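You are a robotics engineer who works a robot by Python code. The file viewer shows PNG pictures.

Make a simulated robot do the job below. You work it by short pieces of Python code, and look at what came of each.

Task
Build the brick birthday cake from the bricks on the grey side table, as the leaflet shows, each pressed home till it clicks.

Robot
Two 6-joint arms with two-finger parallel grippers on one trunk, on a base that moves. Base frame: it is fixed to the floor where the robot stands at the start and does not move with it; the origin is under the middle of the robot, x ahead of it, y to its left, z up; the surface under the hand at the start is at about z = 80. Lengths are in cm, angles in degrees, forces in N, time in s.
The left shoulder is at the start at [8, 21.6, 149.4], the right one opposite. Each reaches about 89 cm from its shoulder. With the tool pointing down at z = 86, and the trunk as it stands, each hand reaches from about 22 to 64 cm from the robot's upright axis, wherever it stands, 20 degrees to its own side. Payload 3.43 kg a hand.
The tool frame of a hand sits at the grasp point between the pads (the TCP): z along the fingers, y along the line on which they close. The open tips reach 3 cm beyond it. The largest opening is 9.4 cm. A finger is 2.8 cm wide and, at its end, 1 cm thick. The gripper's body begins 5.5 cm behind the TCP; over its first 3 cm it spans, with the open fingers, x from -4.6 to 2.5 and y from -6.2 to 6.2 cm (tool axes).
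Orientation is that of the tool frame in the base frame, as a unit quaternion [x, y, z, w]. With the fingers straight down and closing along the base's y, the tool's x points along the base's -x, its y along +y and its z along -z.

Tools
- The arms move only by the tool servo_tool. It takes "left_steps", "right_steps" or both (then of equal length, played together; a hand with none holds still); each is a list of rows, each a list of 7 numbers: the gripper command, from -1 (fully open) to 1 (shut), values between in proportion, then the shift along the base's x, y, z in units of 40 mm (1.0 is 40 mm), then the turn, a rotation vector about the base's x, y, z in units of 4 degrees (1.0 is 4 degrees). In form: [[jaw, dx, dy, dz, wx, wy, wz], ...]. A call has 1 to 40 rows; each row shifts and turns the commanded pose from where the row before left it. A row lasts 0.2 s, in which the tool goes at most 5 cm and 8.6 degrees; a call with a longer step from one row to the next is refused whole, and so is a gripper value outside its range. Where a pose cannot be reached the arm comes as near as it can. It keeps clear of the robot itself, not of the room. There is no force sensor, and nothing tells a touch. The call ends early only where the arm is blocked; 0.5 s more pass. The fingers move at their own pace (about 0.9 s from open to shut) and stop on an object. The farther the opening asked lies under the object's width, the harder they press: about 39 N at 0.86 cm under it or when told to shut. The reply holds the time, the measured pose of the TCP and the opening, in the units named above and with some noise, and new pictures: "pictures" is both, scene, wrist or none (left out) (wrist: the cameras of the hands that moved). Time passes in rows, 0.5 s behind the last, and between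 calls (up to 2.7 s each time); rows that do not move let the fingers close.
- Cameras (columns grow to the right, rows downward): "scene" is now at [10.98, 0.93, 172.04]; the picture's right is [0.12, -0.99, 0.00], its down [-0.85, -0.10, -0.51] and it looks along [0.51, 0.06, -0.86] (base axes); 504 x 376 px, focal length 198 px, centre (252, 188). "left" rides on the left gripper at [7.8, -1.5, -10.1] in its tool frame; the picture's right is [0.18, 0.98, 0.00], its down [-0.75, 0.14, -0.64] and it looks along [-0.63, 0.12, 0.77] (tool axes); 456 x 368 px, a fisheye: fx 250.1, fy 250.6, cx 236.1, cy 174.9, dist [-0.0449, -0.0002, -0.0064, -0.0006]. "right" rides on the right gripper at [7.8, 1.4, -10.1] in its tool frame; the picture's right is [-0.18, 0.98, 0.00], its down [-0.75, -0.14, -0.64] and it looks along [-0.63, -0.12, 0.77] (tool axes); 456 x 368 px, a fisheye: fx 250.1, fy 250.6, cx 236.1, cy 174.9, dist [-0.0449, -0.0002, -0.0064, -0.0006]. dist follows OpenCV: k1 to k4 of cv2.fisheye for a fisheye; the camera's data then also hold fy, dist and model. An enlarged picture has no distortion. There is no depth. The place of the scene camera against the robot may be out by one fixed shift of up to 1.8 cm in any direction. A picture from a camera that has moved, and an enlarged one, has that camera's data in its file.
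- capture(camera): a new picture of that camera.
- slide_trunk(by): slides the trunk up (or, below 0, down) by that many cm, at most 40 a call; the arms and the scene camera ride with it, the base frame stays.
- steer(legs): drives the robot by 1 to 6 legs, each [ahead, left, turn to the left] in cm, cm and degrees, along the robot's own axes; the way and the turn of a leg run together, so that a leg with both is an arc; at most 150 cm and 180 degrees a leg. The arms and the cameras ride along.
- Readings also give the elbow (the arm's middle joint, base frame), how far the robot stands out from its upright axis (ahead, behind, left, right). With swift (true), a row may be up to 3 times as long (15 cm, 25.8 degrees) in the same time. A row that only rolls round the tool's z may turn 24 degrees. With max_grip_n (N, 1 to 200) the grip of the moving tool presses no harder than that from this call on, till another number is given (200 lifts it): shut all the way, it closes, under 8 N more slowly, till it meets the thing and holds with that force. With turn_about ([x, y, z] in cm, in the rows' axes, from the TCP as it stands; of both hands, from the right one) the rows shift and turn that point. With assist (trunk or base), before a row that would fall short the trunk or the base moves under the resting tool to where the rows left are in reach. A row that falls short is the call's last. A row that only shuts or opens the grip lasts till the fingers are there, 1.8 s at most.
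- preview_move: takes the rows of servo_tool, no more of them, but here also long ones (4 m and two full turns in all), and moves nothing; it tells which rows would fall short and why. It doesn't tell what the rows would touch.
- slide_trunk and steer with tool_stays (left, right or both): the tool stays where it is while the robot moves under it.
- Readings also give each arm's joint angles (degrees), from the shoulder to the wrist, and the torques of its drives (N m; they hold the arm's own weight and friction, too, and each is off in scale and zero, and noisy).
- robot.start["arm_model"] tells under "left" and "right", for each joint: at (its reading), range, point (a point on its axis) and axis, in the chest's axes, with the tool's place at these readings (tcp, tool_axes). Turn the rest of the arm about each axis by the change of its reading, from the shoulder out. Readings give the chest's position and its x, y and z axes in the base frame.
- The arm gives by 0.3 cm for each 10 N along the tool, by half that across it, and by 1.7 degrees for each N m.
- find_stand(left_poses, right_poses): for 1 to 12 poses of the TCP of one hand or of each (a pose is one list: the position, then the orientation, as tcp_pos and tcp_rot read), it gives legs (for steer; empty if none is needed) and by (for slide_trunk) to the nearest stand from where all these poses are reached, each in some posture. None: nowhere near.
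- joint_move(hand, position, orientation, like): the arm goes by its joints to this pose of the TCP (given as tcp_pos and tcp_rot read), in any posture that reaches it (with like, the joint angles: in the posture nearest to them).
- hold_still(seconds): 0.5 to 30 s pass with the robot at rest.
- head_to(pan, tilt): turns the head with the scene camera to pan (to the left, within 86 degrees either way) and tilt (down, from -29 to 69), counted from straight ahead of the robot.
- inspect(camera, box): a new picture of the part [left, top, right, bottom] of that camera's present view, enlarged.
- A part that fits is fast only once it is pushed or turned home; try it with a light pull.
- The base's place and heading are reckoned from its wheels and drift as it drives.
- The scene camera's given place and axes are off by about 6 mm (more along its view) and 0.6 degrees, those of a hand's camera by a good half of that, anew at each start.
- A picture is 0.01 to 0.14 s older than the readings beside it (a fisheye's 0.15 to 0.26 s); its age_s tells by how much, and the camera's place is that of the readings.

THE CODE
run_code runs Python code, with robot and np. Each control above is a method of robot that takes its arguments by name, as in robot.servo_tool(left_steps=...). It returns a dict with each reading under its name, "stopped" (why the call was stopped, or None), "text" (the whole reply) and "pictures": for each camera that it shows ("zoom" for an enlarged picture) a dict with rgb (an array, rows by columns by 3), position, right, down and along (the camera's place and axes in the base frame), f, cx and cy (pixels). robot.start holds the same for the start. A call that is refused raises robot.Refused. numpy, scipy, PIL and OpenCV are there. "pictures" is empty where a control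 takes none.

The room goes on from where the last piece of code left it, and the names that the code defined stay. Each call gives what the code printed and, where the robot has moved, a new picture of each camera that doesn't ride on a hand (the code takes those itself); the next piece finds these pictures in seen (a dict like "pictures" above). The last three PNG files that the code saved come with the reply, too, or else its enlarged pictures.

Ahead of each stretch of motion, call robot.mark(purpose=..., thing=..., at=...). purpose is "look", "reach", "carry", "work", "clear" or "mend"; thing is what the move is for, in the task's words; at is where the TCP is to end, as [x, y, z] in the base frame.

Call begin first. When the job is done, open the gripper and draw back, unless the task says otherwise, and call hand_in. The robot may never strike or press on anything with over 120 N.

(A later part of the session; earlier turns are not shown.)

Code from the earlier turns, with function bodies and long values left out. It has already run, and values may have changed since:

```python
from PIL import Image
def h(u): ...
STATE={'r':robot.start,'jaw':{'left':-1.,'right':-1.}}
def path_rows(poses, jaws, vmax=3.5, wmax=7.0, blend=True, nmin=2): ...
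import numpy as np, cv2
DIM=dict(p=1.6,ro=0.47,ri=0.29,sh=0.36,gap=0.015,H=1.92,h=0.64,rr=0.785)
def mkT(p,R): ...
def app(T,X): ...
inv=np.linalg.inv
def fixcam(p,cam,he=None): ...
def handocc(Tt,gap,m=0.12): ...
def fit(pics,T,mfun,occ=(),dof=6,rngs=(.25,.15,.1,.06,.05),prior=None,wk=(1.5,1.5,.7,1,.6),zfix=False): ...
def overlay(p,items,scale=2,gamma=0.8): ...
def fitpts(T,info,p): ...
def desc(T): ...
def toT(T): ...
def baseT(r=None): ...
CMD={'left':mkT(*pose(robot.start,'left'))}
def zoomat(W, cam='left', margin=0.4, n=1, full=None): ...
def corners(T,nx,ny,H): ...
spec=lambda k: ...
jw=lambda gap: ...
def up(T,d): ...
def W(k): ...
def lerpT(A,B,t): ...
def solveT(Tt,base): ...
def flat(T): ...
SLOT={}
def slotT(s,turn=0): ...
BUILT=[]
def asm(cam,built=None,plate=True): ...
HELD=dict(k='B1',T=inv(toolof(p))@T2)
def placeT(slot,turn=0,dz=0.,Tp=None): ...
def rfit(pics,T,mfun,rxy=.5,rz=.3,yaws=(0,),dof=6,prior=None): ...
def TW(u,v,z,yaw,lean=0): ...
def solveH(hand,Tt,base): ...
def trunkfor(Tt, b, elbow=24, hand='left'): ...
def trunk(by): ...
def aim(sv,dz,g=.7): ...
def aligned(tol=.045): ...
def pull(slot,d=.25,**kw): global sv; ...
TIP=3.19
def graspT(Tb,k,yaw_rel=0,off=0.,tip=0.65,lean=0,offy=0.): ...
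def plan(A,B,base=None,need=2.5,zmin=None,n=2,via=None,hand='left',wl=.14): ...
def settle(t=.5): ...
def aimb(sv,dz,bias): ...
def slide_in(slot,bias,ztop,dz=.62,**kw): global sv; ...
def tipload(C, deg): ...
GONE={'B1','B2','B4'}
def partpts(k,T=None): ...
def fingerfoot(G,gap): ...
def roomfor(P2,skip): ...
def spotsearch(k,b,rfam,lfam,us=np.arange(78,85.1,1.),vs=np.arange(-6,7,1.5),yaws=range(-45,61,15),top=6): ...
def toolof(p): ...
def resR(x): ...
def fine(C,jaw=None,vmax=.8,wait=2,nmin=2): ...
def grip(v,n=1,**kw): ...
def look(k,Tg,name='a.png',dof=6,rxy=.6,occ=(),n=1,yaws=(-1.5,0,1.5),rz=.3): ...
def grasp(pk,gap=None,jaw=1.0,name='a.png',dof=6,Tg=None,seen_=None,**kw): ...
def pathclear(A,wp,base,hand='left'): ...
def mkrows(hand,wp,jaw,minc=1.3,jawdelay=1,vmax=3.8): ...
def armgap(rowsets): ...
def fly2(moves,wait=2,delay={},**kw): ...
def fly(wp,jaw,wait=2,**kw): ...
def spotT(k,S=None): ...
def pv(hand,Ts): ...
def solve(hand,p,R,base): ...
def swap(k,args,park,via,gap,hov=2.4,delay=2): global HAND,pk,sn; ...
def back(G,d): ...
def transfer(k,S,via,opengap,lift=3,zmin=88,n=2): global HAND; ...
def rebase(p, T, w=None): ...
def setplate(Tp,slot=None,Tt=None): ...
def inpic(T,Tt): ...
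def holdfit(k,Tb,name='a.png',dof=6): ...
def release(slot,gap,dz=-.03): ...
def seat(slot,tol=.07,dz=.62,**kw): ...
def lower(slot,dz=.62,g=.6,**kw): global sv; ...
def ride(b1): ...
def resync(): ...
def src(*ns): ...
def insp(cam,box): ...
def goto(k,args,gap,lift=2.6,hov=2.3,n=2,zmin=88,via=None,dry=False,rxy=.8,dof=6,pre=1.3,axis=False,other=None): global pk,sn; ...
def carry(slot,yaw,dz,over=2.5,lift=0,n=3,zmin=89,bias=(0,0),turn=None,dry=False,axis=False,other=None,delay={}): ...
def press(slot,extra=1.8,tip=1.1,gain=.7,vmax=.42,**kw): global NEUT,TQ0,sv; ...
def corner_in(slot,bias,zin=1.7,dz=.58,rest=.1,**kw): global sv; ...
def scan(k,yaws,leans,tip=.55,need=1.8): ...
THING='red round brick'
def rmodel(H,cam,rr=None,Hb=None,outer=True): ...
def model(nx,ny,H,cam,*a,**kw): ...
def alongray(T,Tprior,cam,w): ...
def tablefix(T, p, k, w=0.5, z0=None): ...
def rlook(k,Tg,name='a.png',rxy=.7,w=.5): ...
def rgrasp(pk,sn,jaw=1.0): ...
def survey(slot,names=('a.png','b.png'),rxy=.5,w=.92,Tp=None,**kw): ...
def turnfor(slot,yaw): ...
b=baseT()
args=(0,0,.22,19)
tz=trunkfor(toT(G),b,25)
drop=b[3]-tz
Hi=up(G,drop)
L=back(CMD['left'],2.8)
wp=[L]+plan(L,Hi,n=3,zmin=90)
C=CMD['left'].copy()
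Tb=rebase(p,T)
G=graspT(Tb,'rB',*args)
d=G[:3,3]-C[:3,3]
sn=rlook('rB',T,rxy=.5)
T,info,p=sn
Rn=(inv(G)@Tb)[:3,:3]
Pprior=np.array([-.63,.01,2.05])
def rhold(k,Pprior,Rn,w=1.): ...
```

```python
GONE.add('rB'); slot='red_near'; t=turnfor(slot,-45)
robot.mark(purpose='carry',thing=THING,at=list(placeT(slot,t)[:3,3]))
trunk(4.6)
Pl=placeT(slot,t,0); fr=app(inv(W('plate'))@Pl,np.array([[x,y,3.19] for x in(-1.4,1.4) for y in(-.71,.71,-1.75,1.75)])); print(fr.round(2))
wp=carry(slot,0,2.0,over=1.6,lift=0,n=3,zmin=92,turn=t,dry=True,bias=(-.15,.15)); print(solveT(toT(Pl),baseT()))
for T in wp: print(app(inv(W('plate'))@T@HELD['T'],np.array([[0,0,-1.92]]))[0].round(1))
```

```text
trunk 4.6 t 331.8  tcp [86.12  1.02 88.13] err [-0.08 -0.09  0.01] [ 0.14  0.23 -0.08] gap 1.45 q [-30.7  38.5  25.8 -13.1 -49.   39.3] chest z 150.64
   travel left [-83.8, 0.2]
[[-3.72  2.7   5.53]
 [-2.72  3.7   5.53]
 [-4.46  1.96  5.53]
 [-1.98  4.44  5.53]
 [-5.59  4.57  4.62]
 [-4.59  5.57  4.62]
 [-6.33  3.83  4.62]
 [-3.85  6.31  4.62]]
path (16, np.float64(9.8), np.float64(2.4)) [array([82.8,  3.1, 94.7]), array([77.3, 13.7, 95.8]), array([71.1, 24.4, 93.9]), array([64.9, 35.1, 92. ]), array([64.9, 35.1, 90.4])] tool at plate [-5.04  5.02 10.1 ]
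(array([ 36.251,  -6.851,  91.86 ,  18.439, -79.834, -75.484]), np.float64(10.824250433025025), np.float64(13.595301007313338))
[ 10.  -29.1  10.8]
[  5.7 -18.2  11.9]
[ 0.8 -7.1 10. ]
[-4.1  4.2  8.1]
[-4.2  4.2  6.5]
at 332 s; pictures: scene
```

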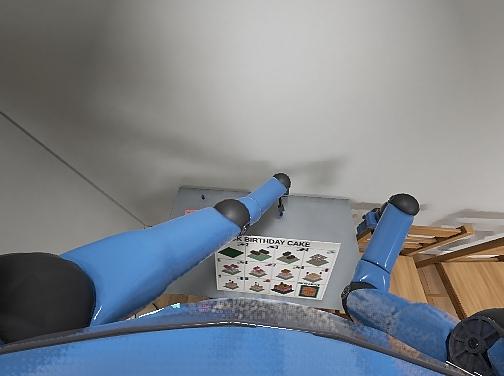

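```python
carry(slot,0,2.0,over=1.6,lift=0,n=3,zmin=92,turn=t,bias=(-.15,.15))
sv=survey(slot,rxy=.8,rh=.3,w=1.); print(sv['ok'])
```

```text
path (16, np.float64(9.8), np.float64(2.4)) [array([82.8,  3.1, 94.7]), array([77.3, 13.7, 95.8]), array([71.1, 24.4, 93.9]), array([64.9, 35.1, 92. ]), array([64.9, 35.1, 90.4])] tool at plate [-5.04  5.02 10.1 ]
left 16 rows, minclear 2.4
arm gap 26.0
left t 335.6  tcp [61.92 40.6  90.4 ] err [-0.08  0.03 -0.02] [ 0.07 -0.03 -0.17] gap 1.45 q [ 36.4  -7.6  96.4  18.1 -83.4 -74.6] chest z 150.71
plate pos [67.941 36.474 80.458] yaw 11.68 up [ 0.18 -0.17] shift [-0.01 -0.19  0.14] med 0.014 inl 0.71 n 970
held in tool [-0.622  0.006  2.011] moved [ 0.003 -0.009  0.003] ray misfit -0.22 med 0.006 inl 0.87
HELD vs slot pos [-0.452  0.046  1.791] yaw 0.00 up [-0.1  -0.07] | underside in plate axes [-0.282  0.352  1.791] | track [-0.15 -0.04 -0.04]
True
at 336 s; pictures: scene, a.png, b.png, c.png
```

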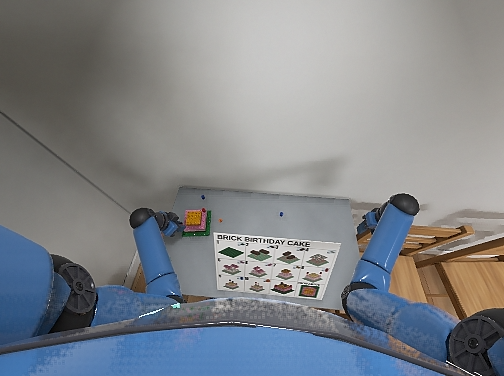

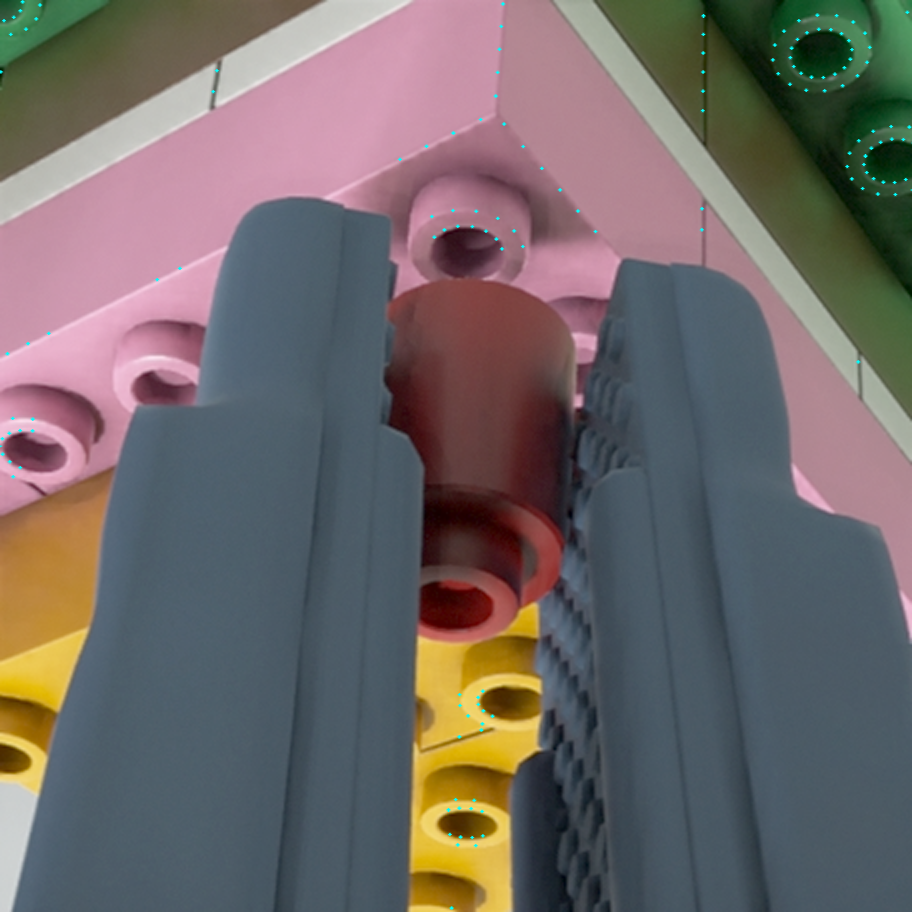

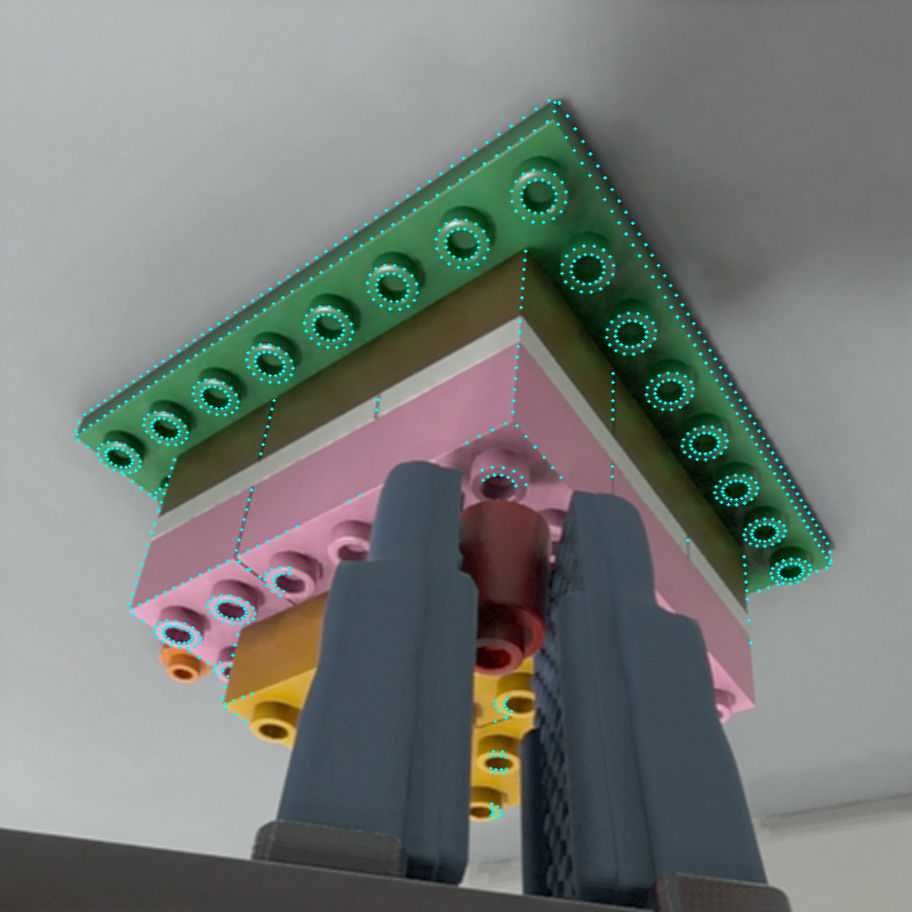

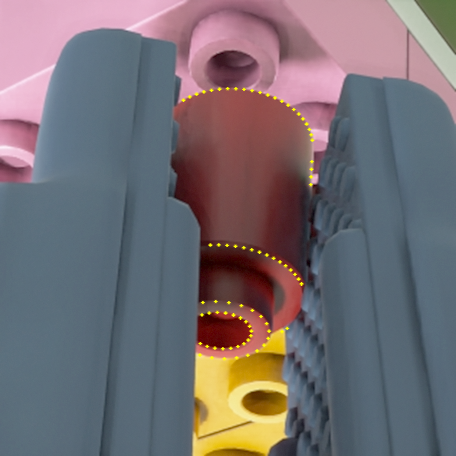

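```python
_asm0=asm
def asm(cam,built=None,plate=True):
    X,Tn,kd=_asm0(cam,built,plate); O=[(X,Tn,kd)]; s=np.arange(-4.6,4.61,.2); h_=4.775
    for z in(1.92,2.56):
        for ax in(0,1):
            for sg in(1,-1):
                if (sg*cam[ax]-h_)/np.linalg.norm(cam-[0,0,z])>.12:
                    P=np.zeros((len(s),3)); P[:,ax]=sg*h_; P[:,1-ax]=s; P[:,2]=z; t=np.zeros((len(s),3)); t[:,1-ax]=1; O.append((P,t,np.zeros(len(s),int)))
    return tuple(np.concatenate(a) for a in zip(*O))
sv=survey(slot,rxy=.4,w=1.,Tp=flat(sv['Tp']))
ob=sv['i2']['obs']; print(type(ob),[np.shape(o) for o in ob] if isinstance(ob,(list,tuple)) else ob.keys())
for sh in(.36,.4,.44):
    DIM['sh']=sh; Tp2,i2=fit([sv['p1'],sv['p2']],sv['Tp'],asm,dof=6,rngs=(.09,.07,.06,.05)); print(sh,app(inv(Tp2@slotT(slot))@sv['Th'],np.array([[0,0,-1.92]]))[0].round(3)+[0,0,1.92],desc(Tp2),'med %.4f inl %.2f'%(i2['med'],i2['inl']))
DIM['sh']=.4
```

```text
plate pos [67.977 36.468 80.432] yaw 11.72 up [ 0.15 -0.16] shift [ 0.04 -0.01 -0.03] med 0.013 inl 0.70 n 1200
held in tool [-0.622  0.003  2.011] moved [-0.    -0.003  0.   ] ray misfit -0.21 med 0.007 inl 0.88
HELD vs slot pos [-0.482  0.033  1.82 ] yaw -0.00 up [-0.08 -0.06] | underside in plate axes [-0.313  0.365  1.82 ] | track [-0.15 -0.04 -0.04]
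Traceback (most recent call last):
  File "code204", line 11, in <module>
    ob=sv['i2']['obs']; print(type(ob),[np.shape(o) for o in ob] if isinstance(ob,(list,tuple)) else ob.keys())
                                        ~~~~~~~~^^^
ValueError: setting an array element with a sequence. The requested array has an inhomogeneous shape after 1 dimensions. The detected shape was (7,) + inhomogeneous part.
at 336 s; pictures: a.png, b.png, c.png
```

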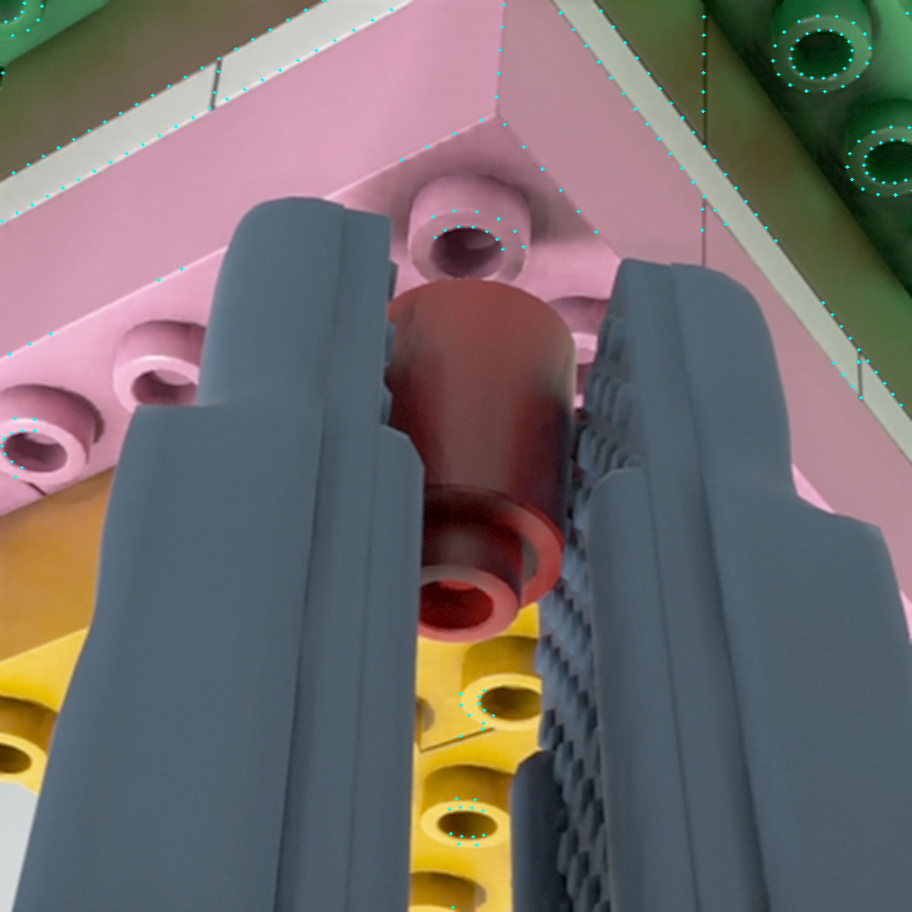

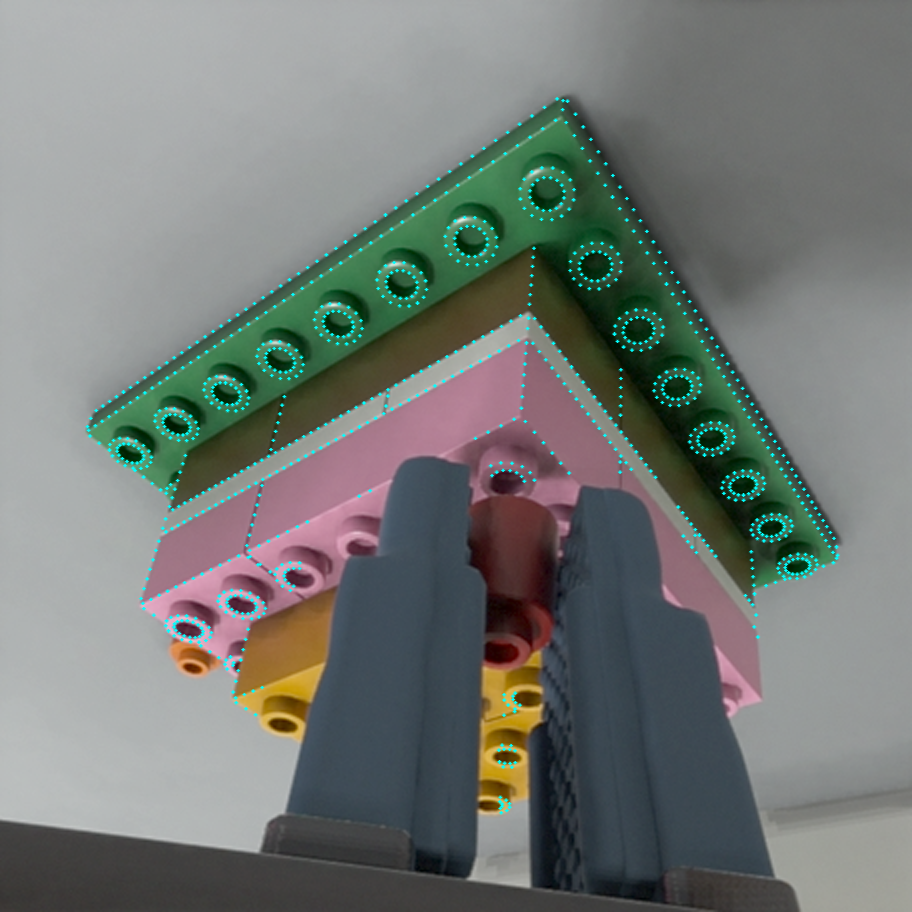

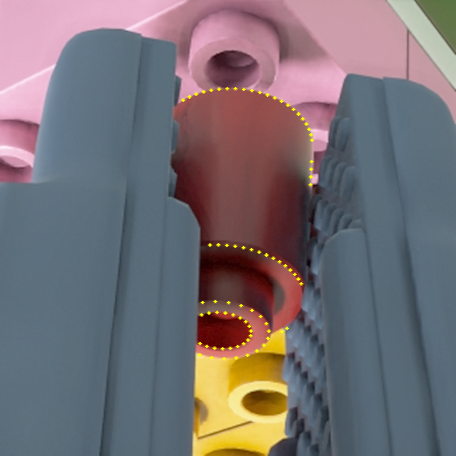

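```python
setplate(sv['Tp'],slot)
def approach(slot,dz=.62,g=.85,bias=(0,0),**kw):
    # one slanted descent that ends just above the studs; a little short of the measured error, as the arm tends to overshoot
    global sv
    z=sv['rel'][2,3]; C=up(lerpT(CMD['left'],aim(sv,z),g),dz-z)
    fine([up(C,.5*(z-dz)),C],vmax=.55); sv=survey(slot,names=('a.png',),rxy=.35,**kw); assert sv['ok']; setplate(sv['Tp'],slot)
approach(slot,dz=.64,g=.9,w=1.); aligned(.06)
```

```text
fine t 336.9  tcp [62.25 40.29 89.28] err [-0.1  -0.01  0.04] [ 0.08 -0.08 -0.17] gap 1.45 q [ 35.7  -7.1  93.7  18.2 -81.1 -74.6] chest z 150.71
plate pos [68.005 36.366 80.511] yaw 11.65 up [ 0.2 -0.2] shift [-0.14 -0.13  0.02] med 0.013 inl 0.71 n 1103
held in tool [-0.622  0.002  2.011] moved [-0.    -0.001  0.   ] ray misfit -0.20 med 0.006 inl 0.91
HELD vs slot pos [-0.113 -0.029  0.612] yaw 0.00 up [-0.08 -0.05] | underside in plate axes [-0.097  0.059  0.612] | track [-0.19 -0.13  0.02]
stud errors [0.114 0.114]
at 337 s; pictures: scene, a.png, c.png
```

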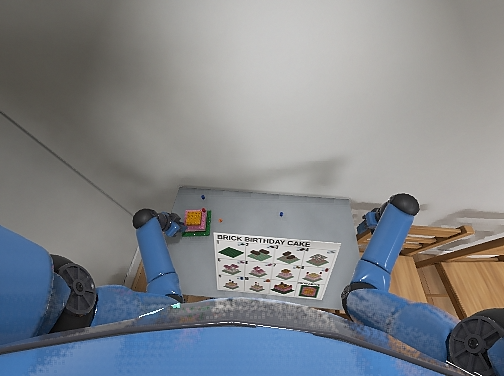

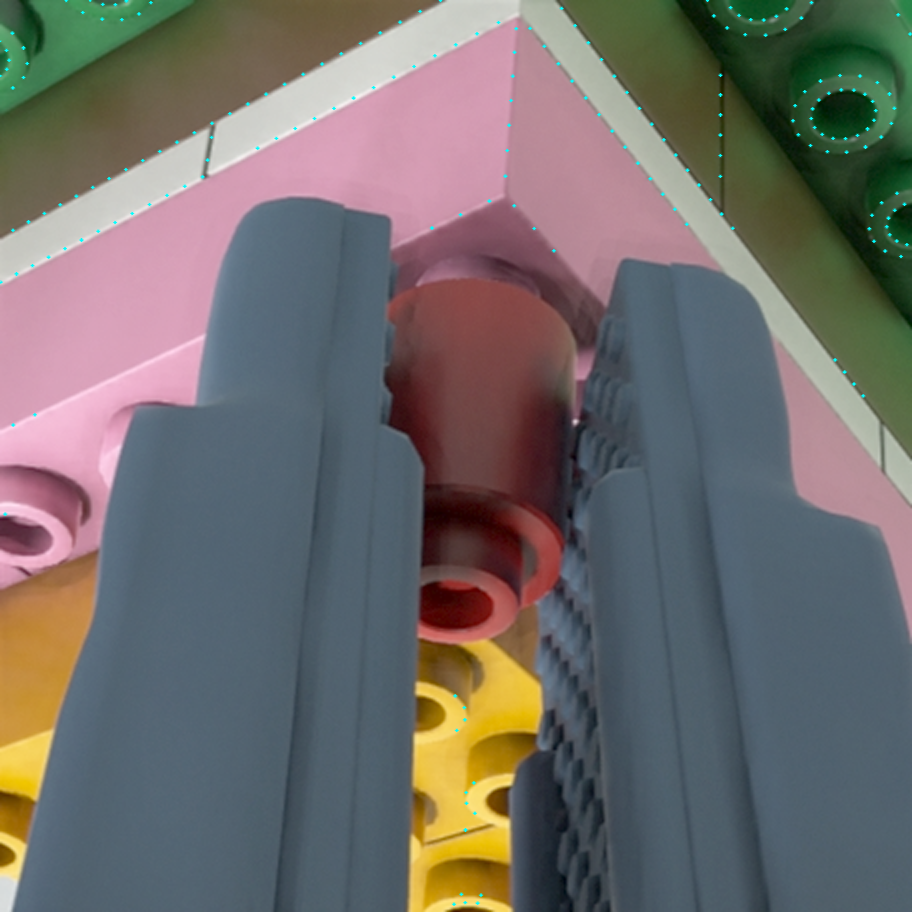

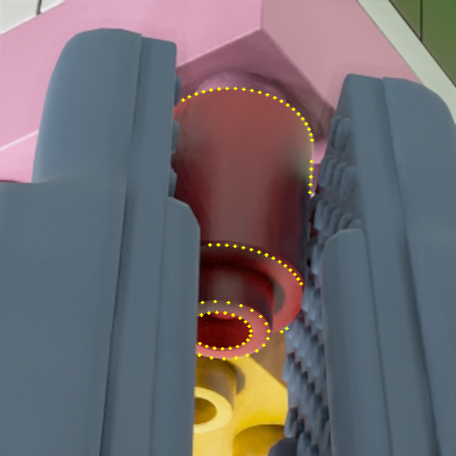

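```python
lower(slot,dz=.58,g=.8,w=1.)
if aligned(.06): press(slot,extra=.9,gain=0.3,tip=0,vmax=.35,w=1.,rh=.25)
```

```text
fine t 337.8  tcp [62.24 40.21 89.24] err [-0.2  -0.06  0.04] [ 0.08 -0.14 -0.17] gap 1.45 q [ 35.5  -7.2  93.7  18.2 -81.  -74.4] chest z 150.71
plate pos [67.871 36.346 80.412] yaw 11.65 up [ 0.13 -0.07] shift [-0.34 -0.13 -0.11] med 0.014 inl 0.71 n 1129
held in tool [-0.622  0.002  2.011] moved [-0. -0. -0.] ray misfit -0.20 med 0.007 inl 0.91
HELD vs slot pos [-0.042 -0.096  0.588] yaw 0.00 up [-0.07 -0.05] | underside in plate axes [-0.095 -0.038  0.588] | track [-0.4  -0.2  -0.09]
stud errors [0.102 0.102]
at 338 s; pictures: scene, a.png, c.png
```

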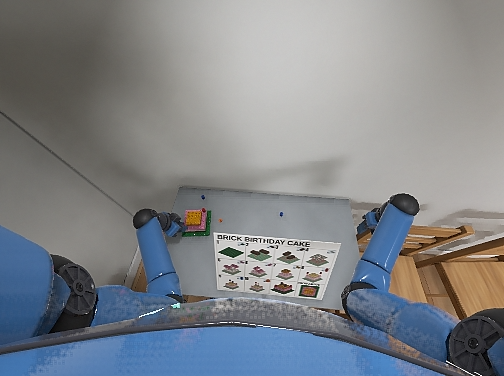

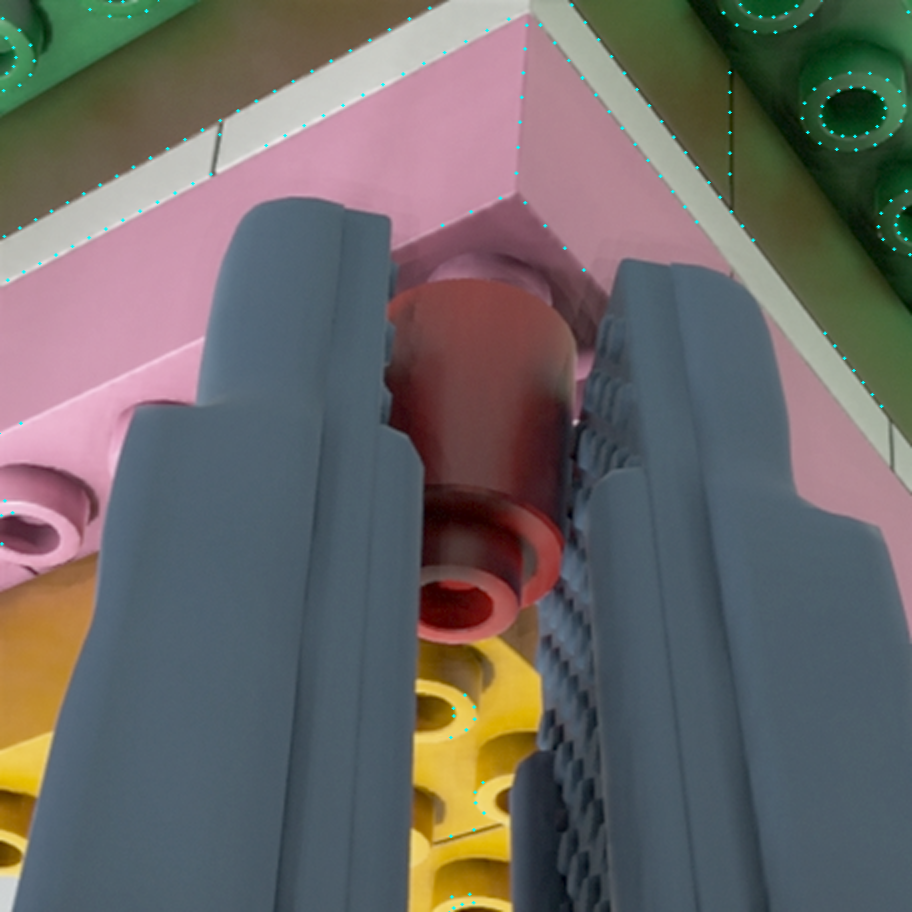

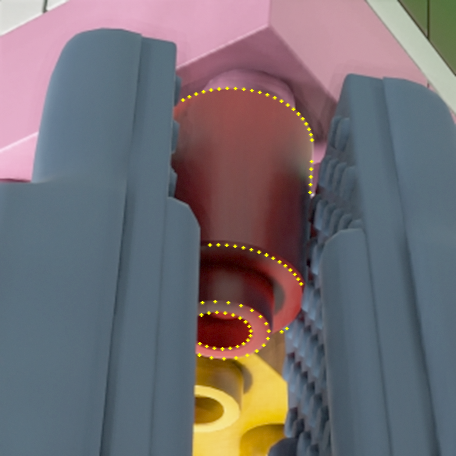

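```python
press(slot,extra=.9,gain=0.25,tip=0,vmax=.35,w=1.,rh=.25)
```

```text
fine t 339.5  tcp [62.25 40.13 88.48] err [-0.29 -0.1   0.76] [ 0.12 -0.39 -0.14] gap 1.45 q [ 35.7  -6.7  91.7  18.6 -79.5 -75.2] chest z 150.63
force [  6.3   1.1 -20.4]
plate pos [68.02  36.345 80.614] yaw 12.08 up [-0.01 -0.14] shift [-0.27 -0.19  0.1 ] med 0.013 inl 0.72 n 1091
held in tool [-0.643  0.006  1.996] moved [-0.02   0.004 -0.014] ray misfit 0.13 med 0.007 inl 0.84
HELD vs slot pos [ 0.001 -0.001 -0.008] yaw -0.00 up [-0.41 -0.22] | underside in plate axes [ 0.015 -0.006 -0.007] | track [-0.34 -0.14  0.97]
at 340 s; pictures: scene, a.png, c.png
```

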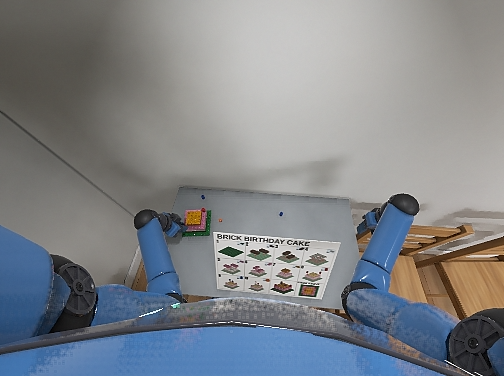

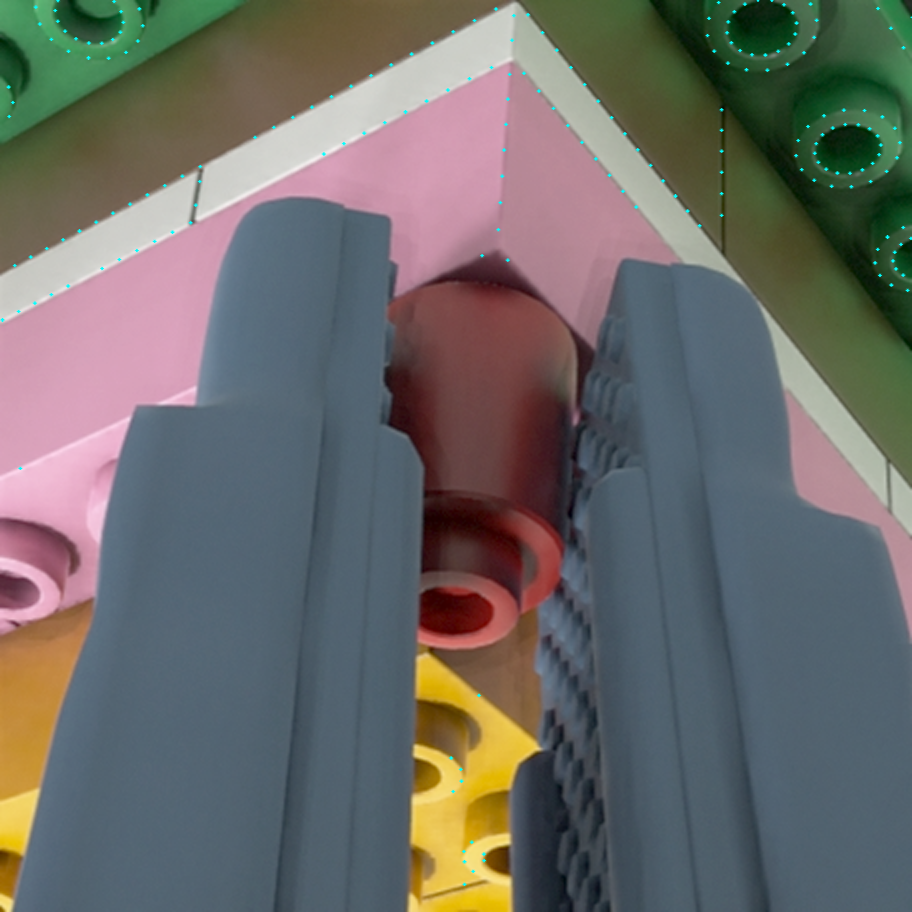

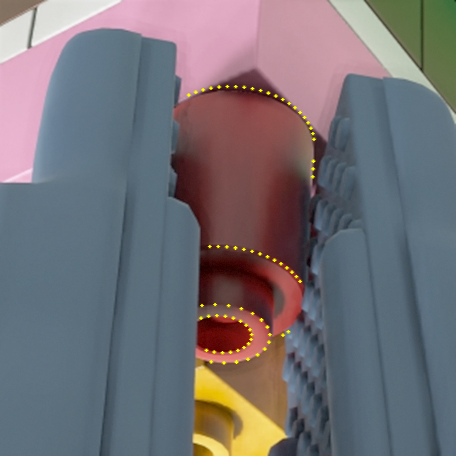

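```python
z0=sv['rel'][2,3]; pull(slot,d=.27,w=1.)
assert abs(sv['rel'][2,3]-z0)<.06
release(slot,3.0,dz=-.1)
```

```text
fine t 340.6  tcp [62.26 40.17 88.87] err [-0.2  -0.11 -0.02] [ 0.25  0.05 -0.16] gap 1.45 q [ 35.3  -7.   92.9  18.1 -80.3 -74.4] chest z 150.67
force [ 2.1  0.3 -1.3]
plate pos [67.977 36.257 80.666] yaw 11.90 up [ 0.87 -0.6 ] shift [-0.31 -0.28  0.15] med 0.016 inl 0.70 n 1160
held in tool [-0.646  0.01   1.994] moved [-0.003  0.004 -0.003] ray misfit 0.04 med 0.009 inl 0.79
HELD vs slot pos [-0.019 -0.     0.011] yaw -0.00 up [-0.92 -0.19] | underside in plate axes [ 0.013 -0.004  0.011] | track [-0.19 -0.31 -0.03]
release t 341.7  tcp [62.38 40.12 88.44] err [-0.08 -0.16 -0.08] [ 0.11 -0.03 -0.18] gap 3.05 q [ 35.3  -6.8  92.   18.2 -79.7 -74.7] chest z 150.73
plate pos [68.103 36.299 80.508] yaw 12.02 up [ 0.03 -0.09] shift [-0.18 -0.24 -0.01] med 0.014 inl 0.70 n 972
at 342 s; pictures: scene, c.png, a.png
```

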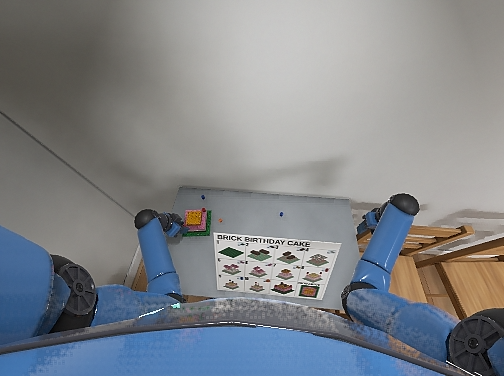

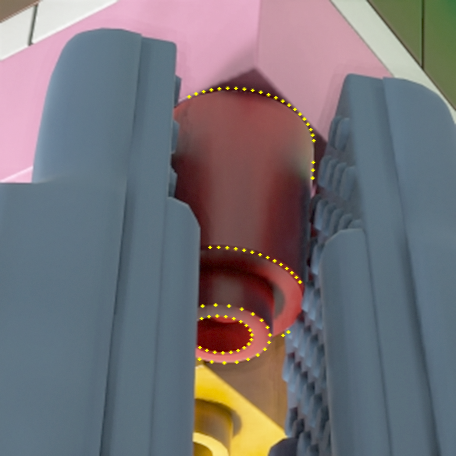

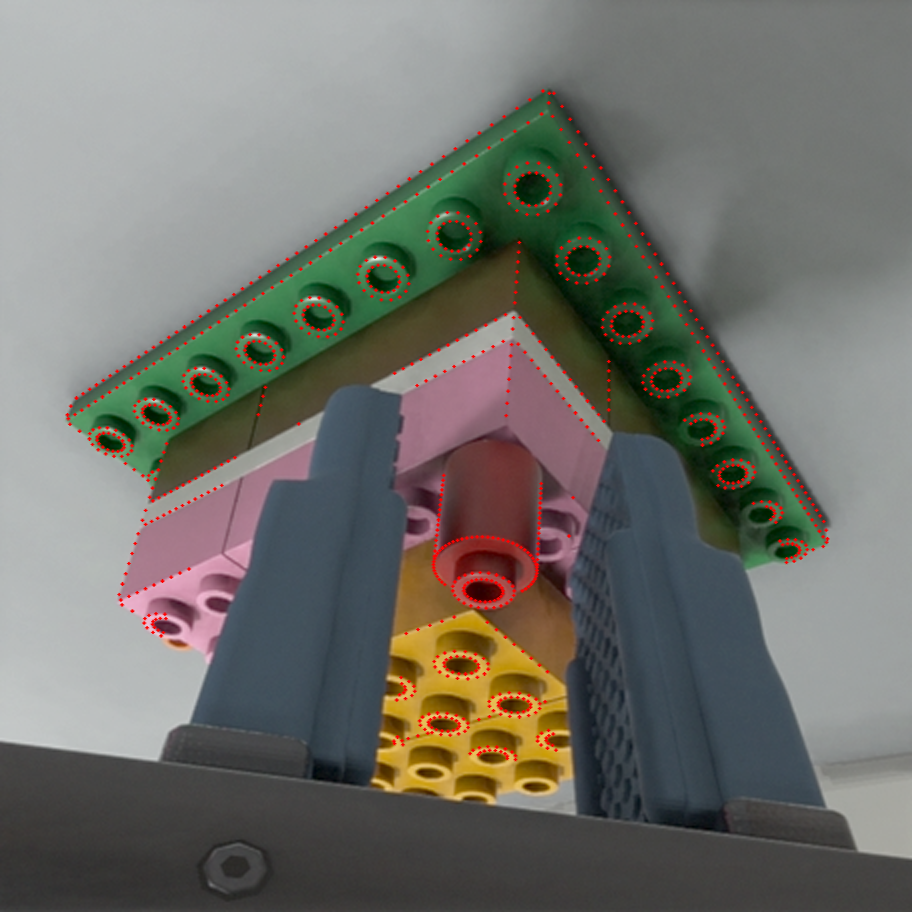

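```python
def cakeclear(wp,gap=3.2,held=False,skip_end=0,skip_start=0):
    rows,pp,rr=path_rows([(T[:3,3],T[:3,:3]) for T in [CMD['left']]+wp],[0]*(len(wp)+1),.5,3); Pi=inv(W('plate'))
    F=np.array([[x,s*(gap/2+y),z] for x in(-1.4,0,1.4) for s in(1,-1) for y,z in((0,TIP),(1,TIP),(1.7,1))])
    if held: F=np.vstack([F,app(HELD['T'],np.array([[.8*np.cos(a),.8*np.sin(a),-spec(HELD['k'])[2]] for a in np.arange(0,6.2,.8)]))])
    B=[(np.r_[np.array(SLOT[s][:2])-e,0],np.r_[np.array(SLOT[s][:2])+e,SLOT[s][3]+.44]) for s in BUILT for e in [np.array(spec(SLOT[s][4])[:2])[::-1 if SLOT[s][2] else 1]*.8]]
    o=[]
    for a,r in zip(pp,rr):
        X=app(Pi@mkT(a,r.as_matrix()),F); o.append(min(np.linalg.norm(np.maximum(np.maximum(lo-X,X-hi),0),axis=1).min() for lo,hi in B))
    o=np.array(o); return o.round(1)[::max(1,len(o)//22)].tolist()
THING='blue round brick'; b=baseT()
scan('bH',(-75,-60,-45,-30),(7,8,9,10,11))
G=graspT(W('bL'),'bL',0,0,.6,6)
L=up(CMD['left'],4.0); wp=[L]+plan(L,up(G,4.5),via=[TW(75,33,92.5,-18,11)],zmin=92.5)+[up(G,2.2)]
print([toT(T)[:3,3].round(1) for T in wp],pathclear(CMD['left'],wp,b)); print(cakeclear(wp))
```

```text
bH -75 7:3.8/5.5@148.2 8:3.8/5.1@148.5 9:3.9/4.6@148.8 10:3.9/4.1@149.1 11:3.9/3.7@149.4
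bH -60 7:3.7/4.7@148.7 8:3.8/4.2@149.1 9:3.8/3.7@149.4 10:3.8/3.2@149.8 11:3.8/2.8@150.1
bH -45 7:3.6/4.2@148.9 8:3.6/3.6@149.4 9:3.6/3.1@149.8 10:3.5/2.7@150.1 11:3.4/2.2@150.5
bH -30 7:3.5/4.0@149.0 8:3.5/3.4@149.4 9:3.3/2.9@149.8 10:3.2/2.5@150.2 11:3.1/2.0@150.6
[array([65.4, 34.8, 92.5]), array([75. , 33. , 92.5]), array([84. , 30.6, 88.1]), array([84. , 30.6, 85.8])] (9, np.float64(11.0), np.float64(2.3))
[0.4, 0.5, 0.5, 1.0, 1.9, 1.8, 1.7, 1.7, 1.7, 1.7, 1.7, 1.7, 1.7, 1.7, 1.7, 1.4, 1.5, 2.0, 2.0, 2.4, 2.9, 3.6, 4.4, 5.3, 6.2, 6.6, 6.6, 6.6]
at 342 s; pictures: none, as the robot has not moved
```

```python
pk=dict(k='bL',args=(0,0,.56,6))
robot.mark(purpose='reach',thing=THING,at=list(G[:3,3])); fly(wp,jw(3.0))
sn=rlook('bL',W('bL'),rxy=.8)
```

```text
left 10 rows, minclear 2.3
arm gap 31.1
left t 344.3  tcp [81.14 37.52 85.87] err [-0.25 -0.11  0.03] [-0.12 -0.2  -0.06] gap 3.05 q [ 12.1  25.   47.3   1.3 -66.3 -11.1] chest z 150.74
bL pos [81.938 37.576 81.672] yaw 4.76 up [0. 0.] | shift [ 0.21 -0.08  0.03] med 0.005 inl 0.78 n 162
   on table [81.93 37.57 81.68] in tool [-0.39  0.04  4.2 ]
at 344 s; pictures: scene, a.png
```

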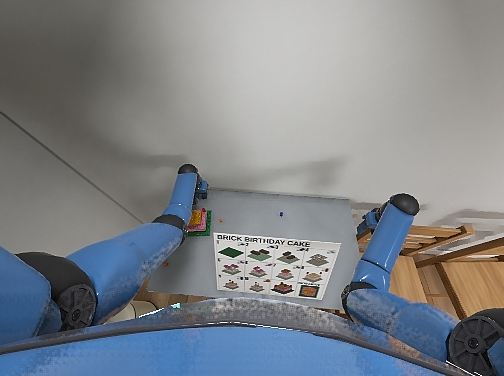

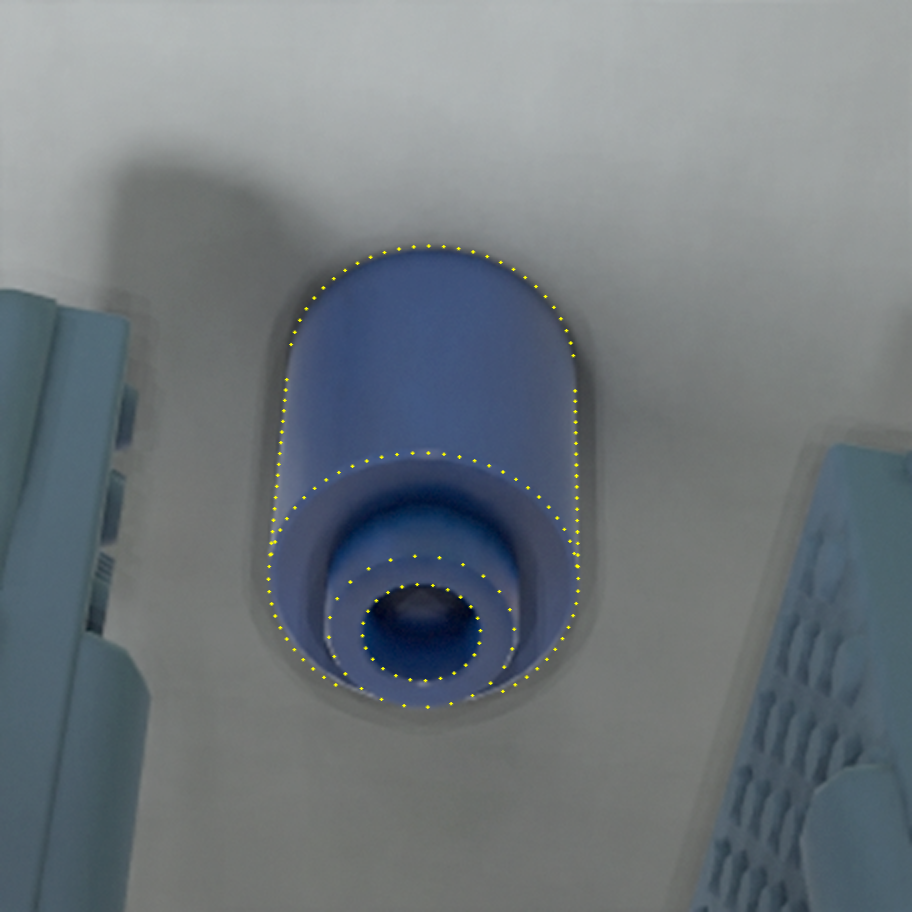

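```python
def rgrasp(pk,sn,lowtol=None):
    global G,Tb
    k=pk['k']; T,info,p=sn; assert info['inl']>.7
    C=CMD['left'].copy(); Tb=rebase(p,T); CMD['left']=C; G=graspT(Tb,k,*pk['args']); print('to go',(G[:3,3]-C[:3,3]).round(2)); want=(inv(G)@Tb)
    fine(G,vmax=1.2,wait=2)
    Tt=toolof(fixcam(robot.capture(camera='left')['pictures']['left'],'left')); T2,i2,p2=look(k,Tt@want,name='b.png',rxy=.35,dof=3)
    free=(inv(toolof(p2))@T2)[:3,3]; T3,e=alongray(T2,toolof(p2)@want,p2['position'],.5); P=(inv(toolof(p2))@T3)[:3,3]; print('want',want[:3,3].round(2),'free',free.round(2),'mix',P.round(2)); P[1]=.007
    if lowtol is not None and P[2]-want[2,3]>lowtol: print('too high'); return P,want
    grip(1.0); settle(); rhold(k,P,want[:3,:3]); return P,want
rgrasp(pk,sn);
```

```text
to go [ 0.5   0.08 -2.18]
fine t 345.4  tcp [81.69 37.66 83.7 ] err [-0.2  -0.05  0.03] [-0.12 -0.2  -0.06] gap 3.05 q [ 12.   30.   34.5   1.4 -58.5 -11.3] chest z 150.63
bL pos [81.825 37.649 81.716] yaw 4.90 up [-0.13  0.09] | shift [-0.08  0.   -0.05] med 0.007 inl 0.82 n 160
want [-0.13  0.    1.98] free [-0.04  0.01  2.02] mix [-0.05  0.01  2.02]
grip t 346.2  tcp [81.72 37.65 83.68] err [-0.17 -0.06  0.01] [-0.12 -0.2  -0.06] gap 1.43 q [ 12.   30.1  34.4   1.4 -58.5 -11.2] chest z 150.63
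free [-0.001  0.019  2.004] by y=0 [0.062 0.007 1.904] by prior [-0.022  0.024  2.037] med 0.007 inl 0.81 n 83 gap 1.42
tips above underside 0.73
at 347 s; pictures: scene, b.png, a.png
```

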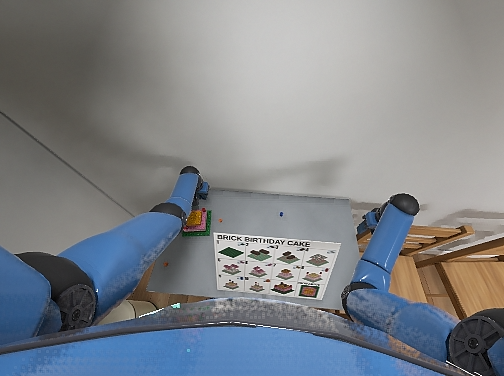

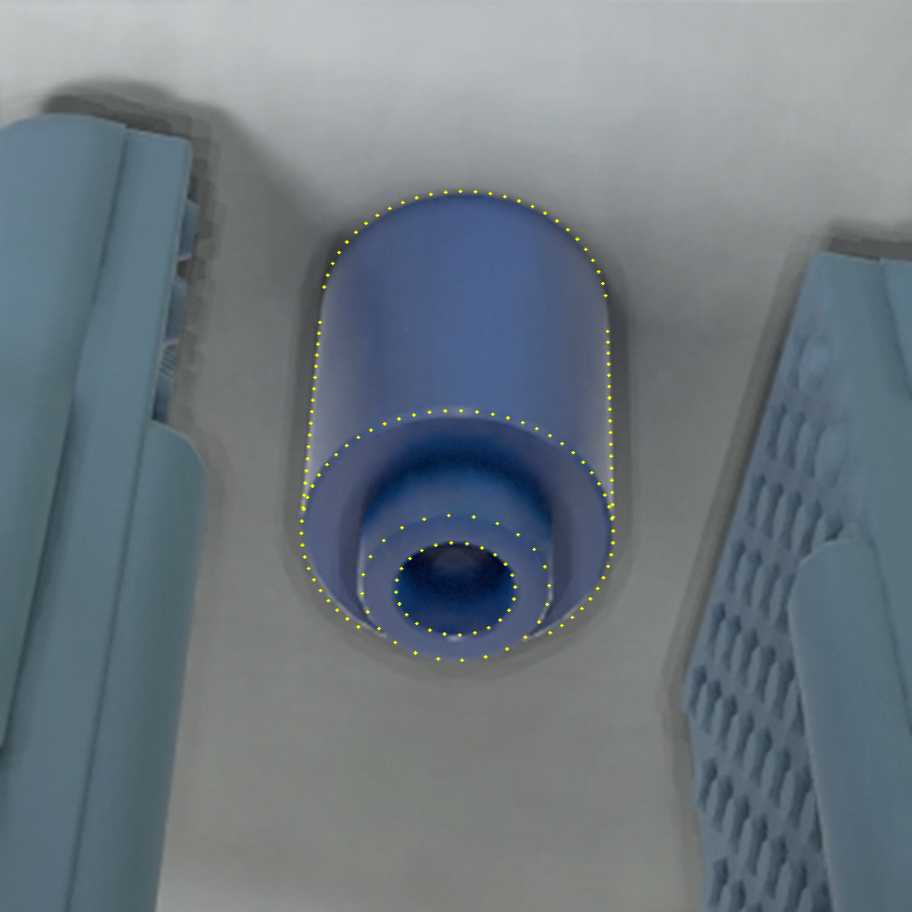

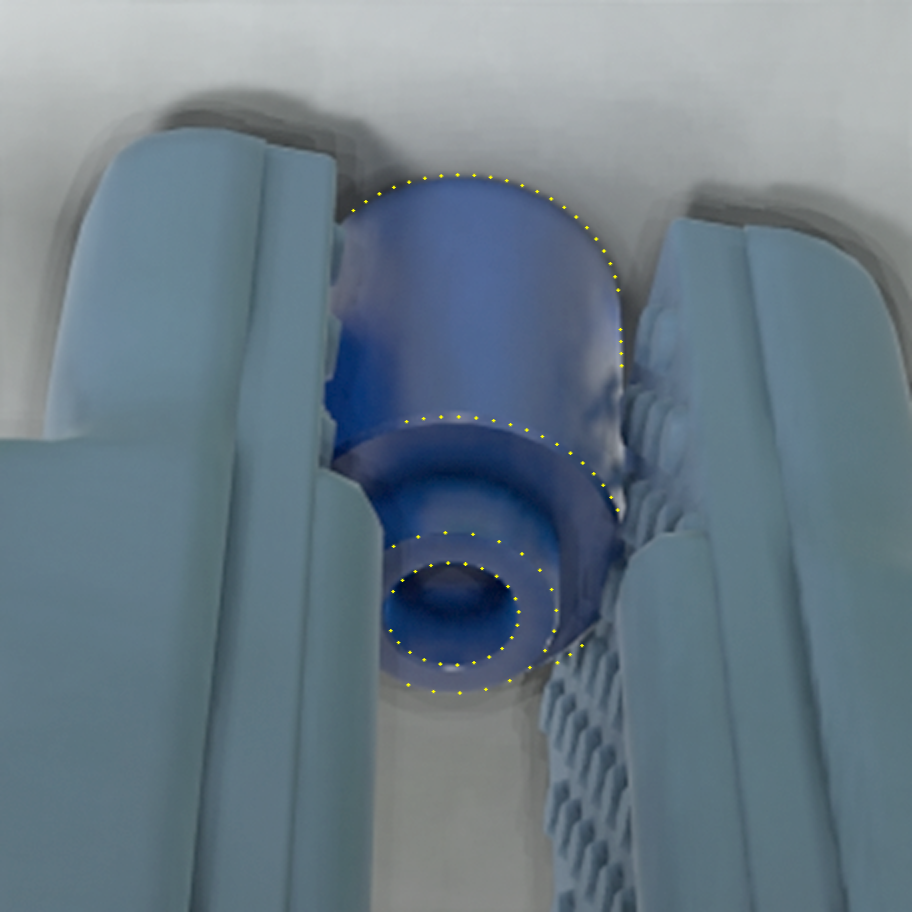

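```python
GONE.add('bL'); slot='blue_left'; t=turnfor(slot,-5)
def carry2(slot,t,dz,wps,bias=(0,0),over=.8,dry=False,minc=.9):
    Pl=placeT(slot,t,dz); Pl[:3,3]+=W('plate')[:3,:3]@[bias[0],bias[1],0]; wp=wps(up(Pl,over))+[Pl]
    cc=cakeclear(wp,1.42,True); print([toT(T)[:3,3].round(1) for T in wp],pathclear(CMD['left'],wp,baseT()),cc)
    if dry: return wp
    assert min(cc)>minc
    robot.mark(purpose='carry',thing=THING,at=list(placeT(slot,t)[:3,3])); fly(wp,STATE['jaw']['left'])
L=up(CMD['left'],2.5)
carry2(slot,t,1.8,lambda E:[L,up(lerpT(L,E,.3),3.2),up(lerpT(L,E,.65),2.3),E])
sv=survey(slot,rxy=.8,rh=.3,w=1.); print(sv['ok'])
```

```text
[array([84.5, 30.6, 86.1]), array([80.5, 31.3, 91.5]), array([75.8, 32.2, 93.2]), array([71.1, 33. , 93.4]), array([71.1, 33. , 92.6])] (7, np.float64(23.2), np.float64(1.8)) [7.2, 7.2, 7.2, 7.2, 7.2, 7.2, 7.1, 6.8, 6.5, 6.2, 5.9, 5.7, 5.4, 5.1, 4.9, 4.7, 4.6, 4.4, 4.1, 3.9, 3.6, 3.4, 3.1, 3.0, 2.9, 2.9, 2.9, 2.7, 2.6, 2.4, 2.2, 2.0, 2.0, 2.0, 2.0, 2.1, 2.1, 2.1, 2.1, 2.1, 1.6, 1.4]
left 8 rows, minclear 1.8
arm gap 31.1
left t 348.9  tcp [68.23 38.75 92.68] err [-0.1  -0.26  0.02] [ 0.46 -0.17 -0.22] gap 1.45 q [ 19.2   0.5  93.7   1.3 -88.2 -15.8] chest z 150.63
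plate pos [67.898 36.47  80.393] yaw 11.94 up [-0.06 -0.09] shift [-0.34 -0.07 -0.16] med 0.009 inl 0.87 n 1961
held in tool [-0.015  0.016  1.977] moved [-0.022 -0.002 -0.014] ray misfit 0.04 med 0.008 inl 0.80
HELD vs slot pos [ 0.022 -0.167  1.871] yaw -0.00 up [-0.01 -0.28] | underside in plate axes [ 0.008 -0.159  1.871] | track [-0.33 -0.27 -0.1 ]
True
at 349 s; pictures: scene, a.png, b.png, c.png
```

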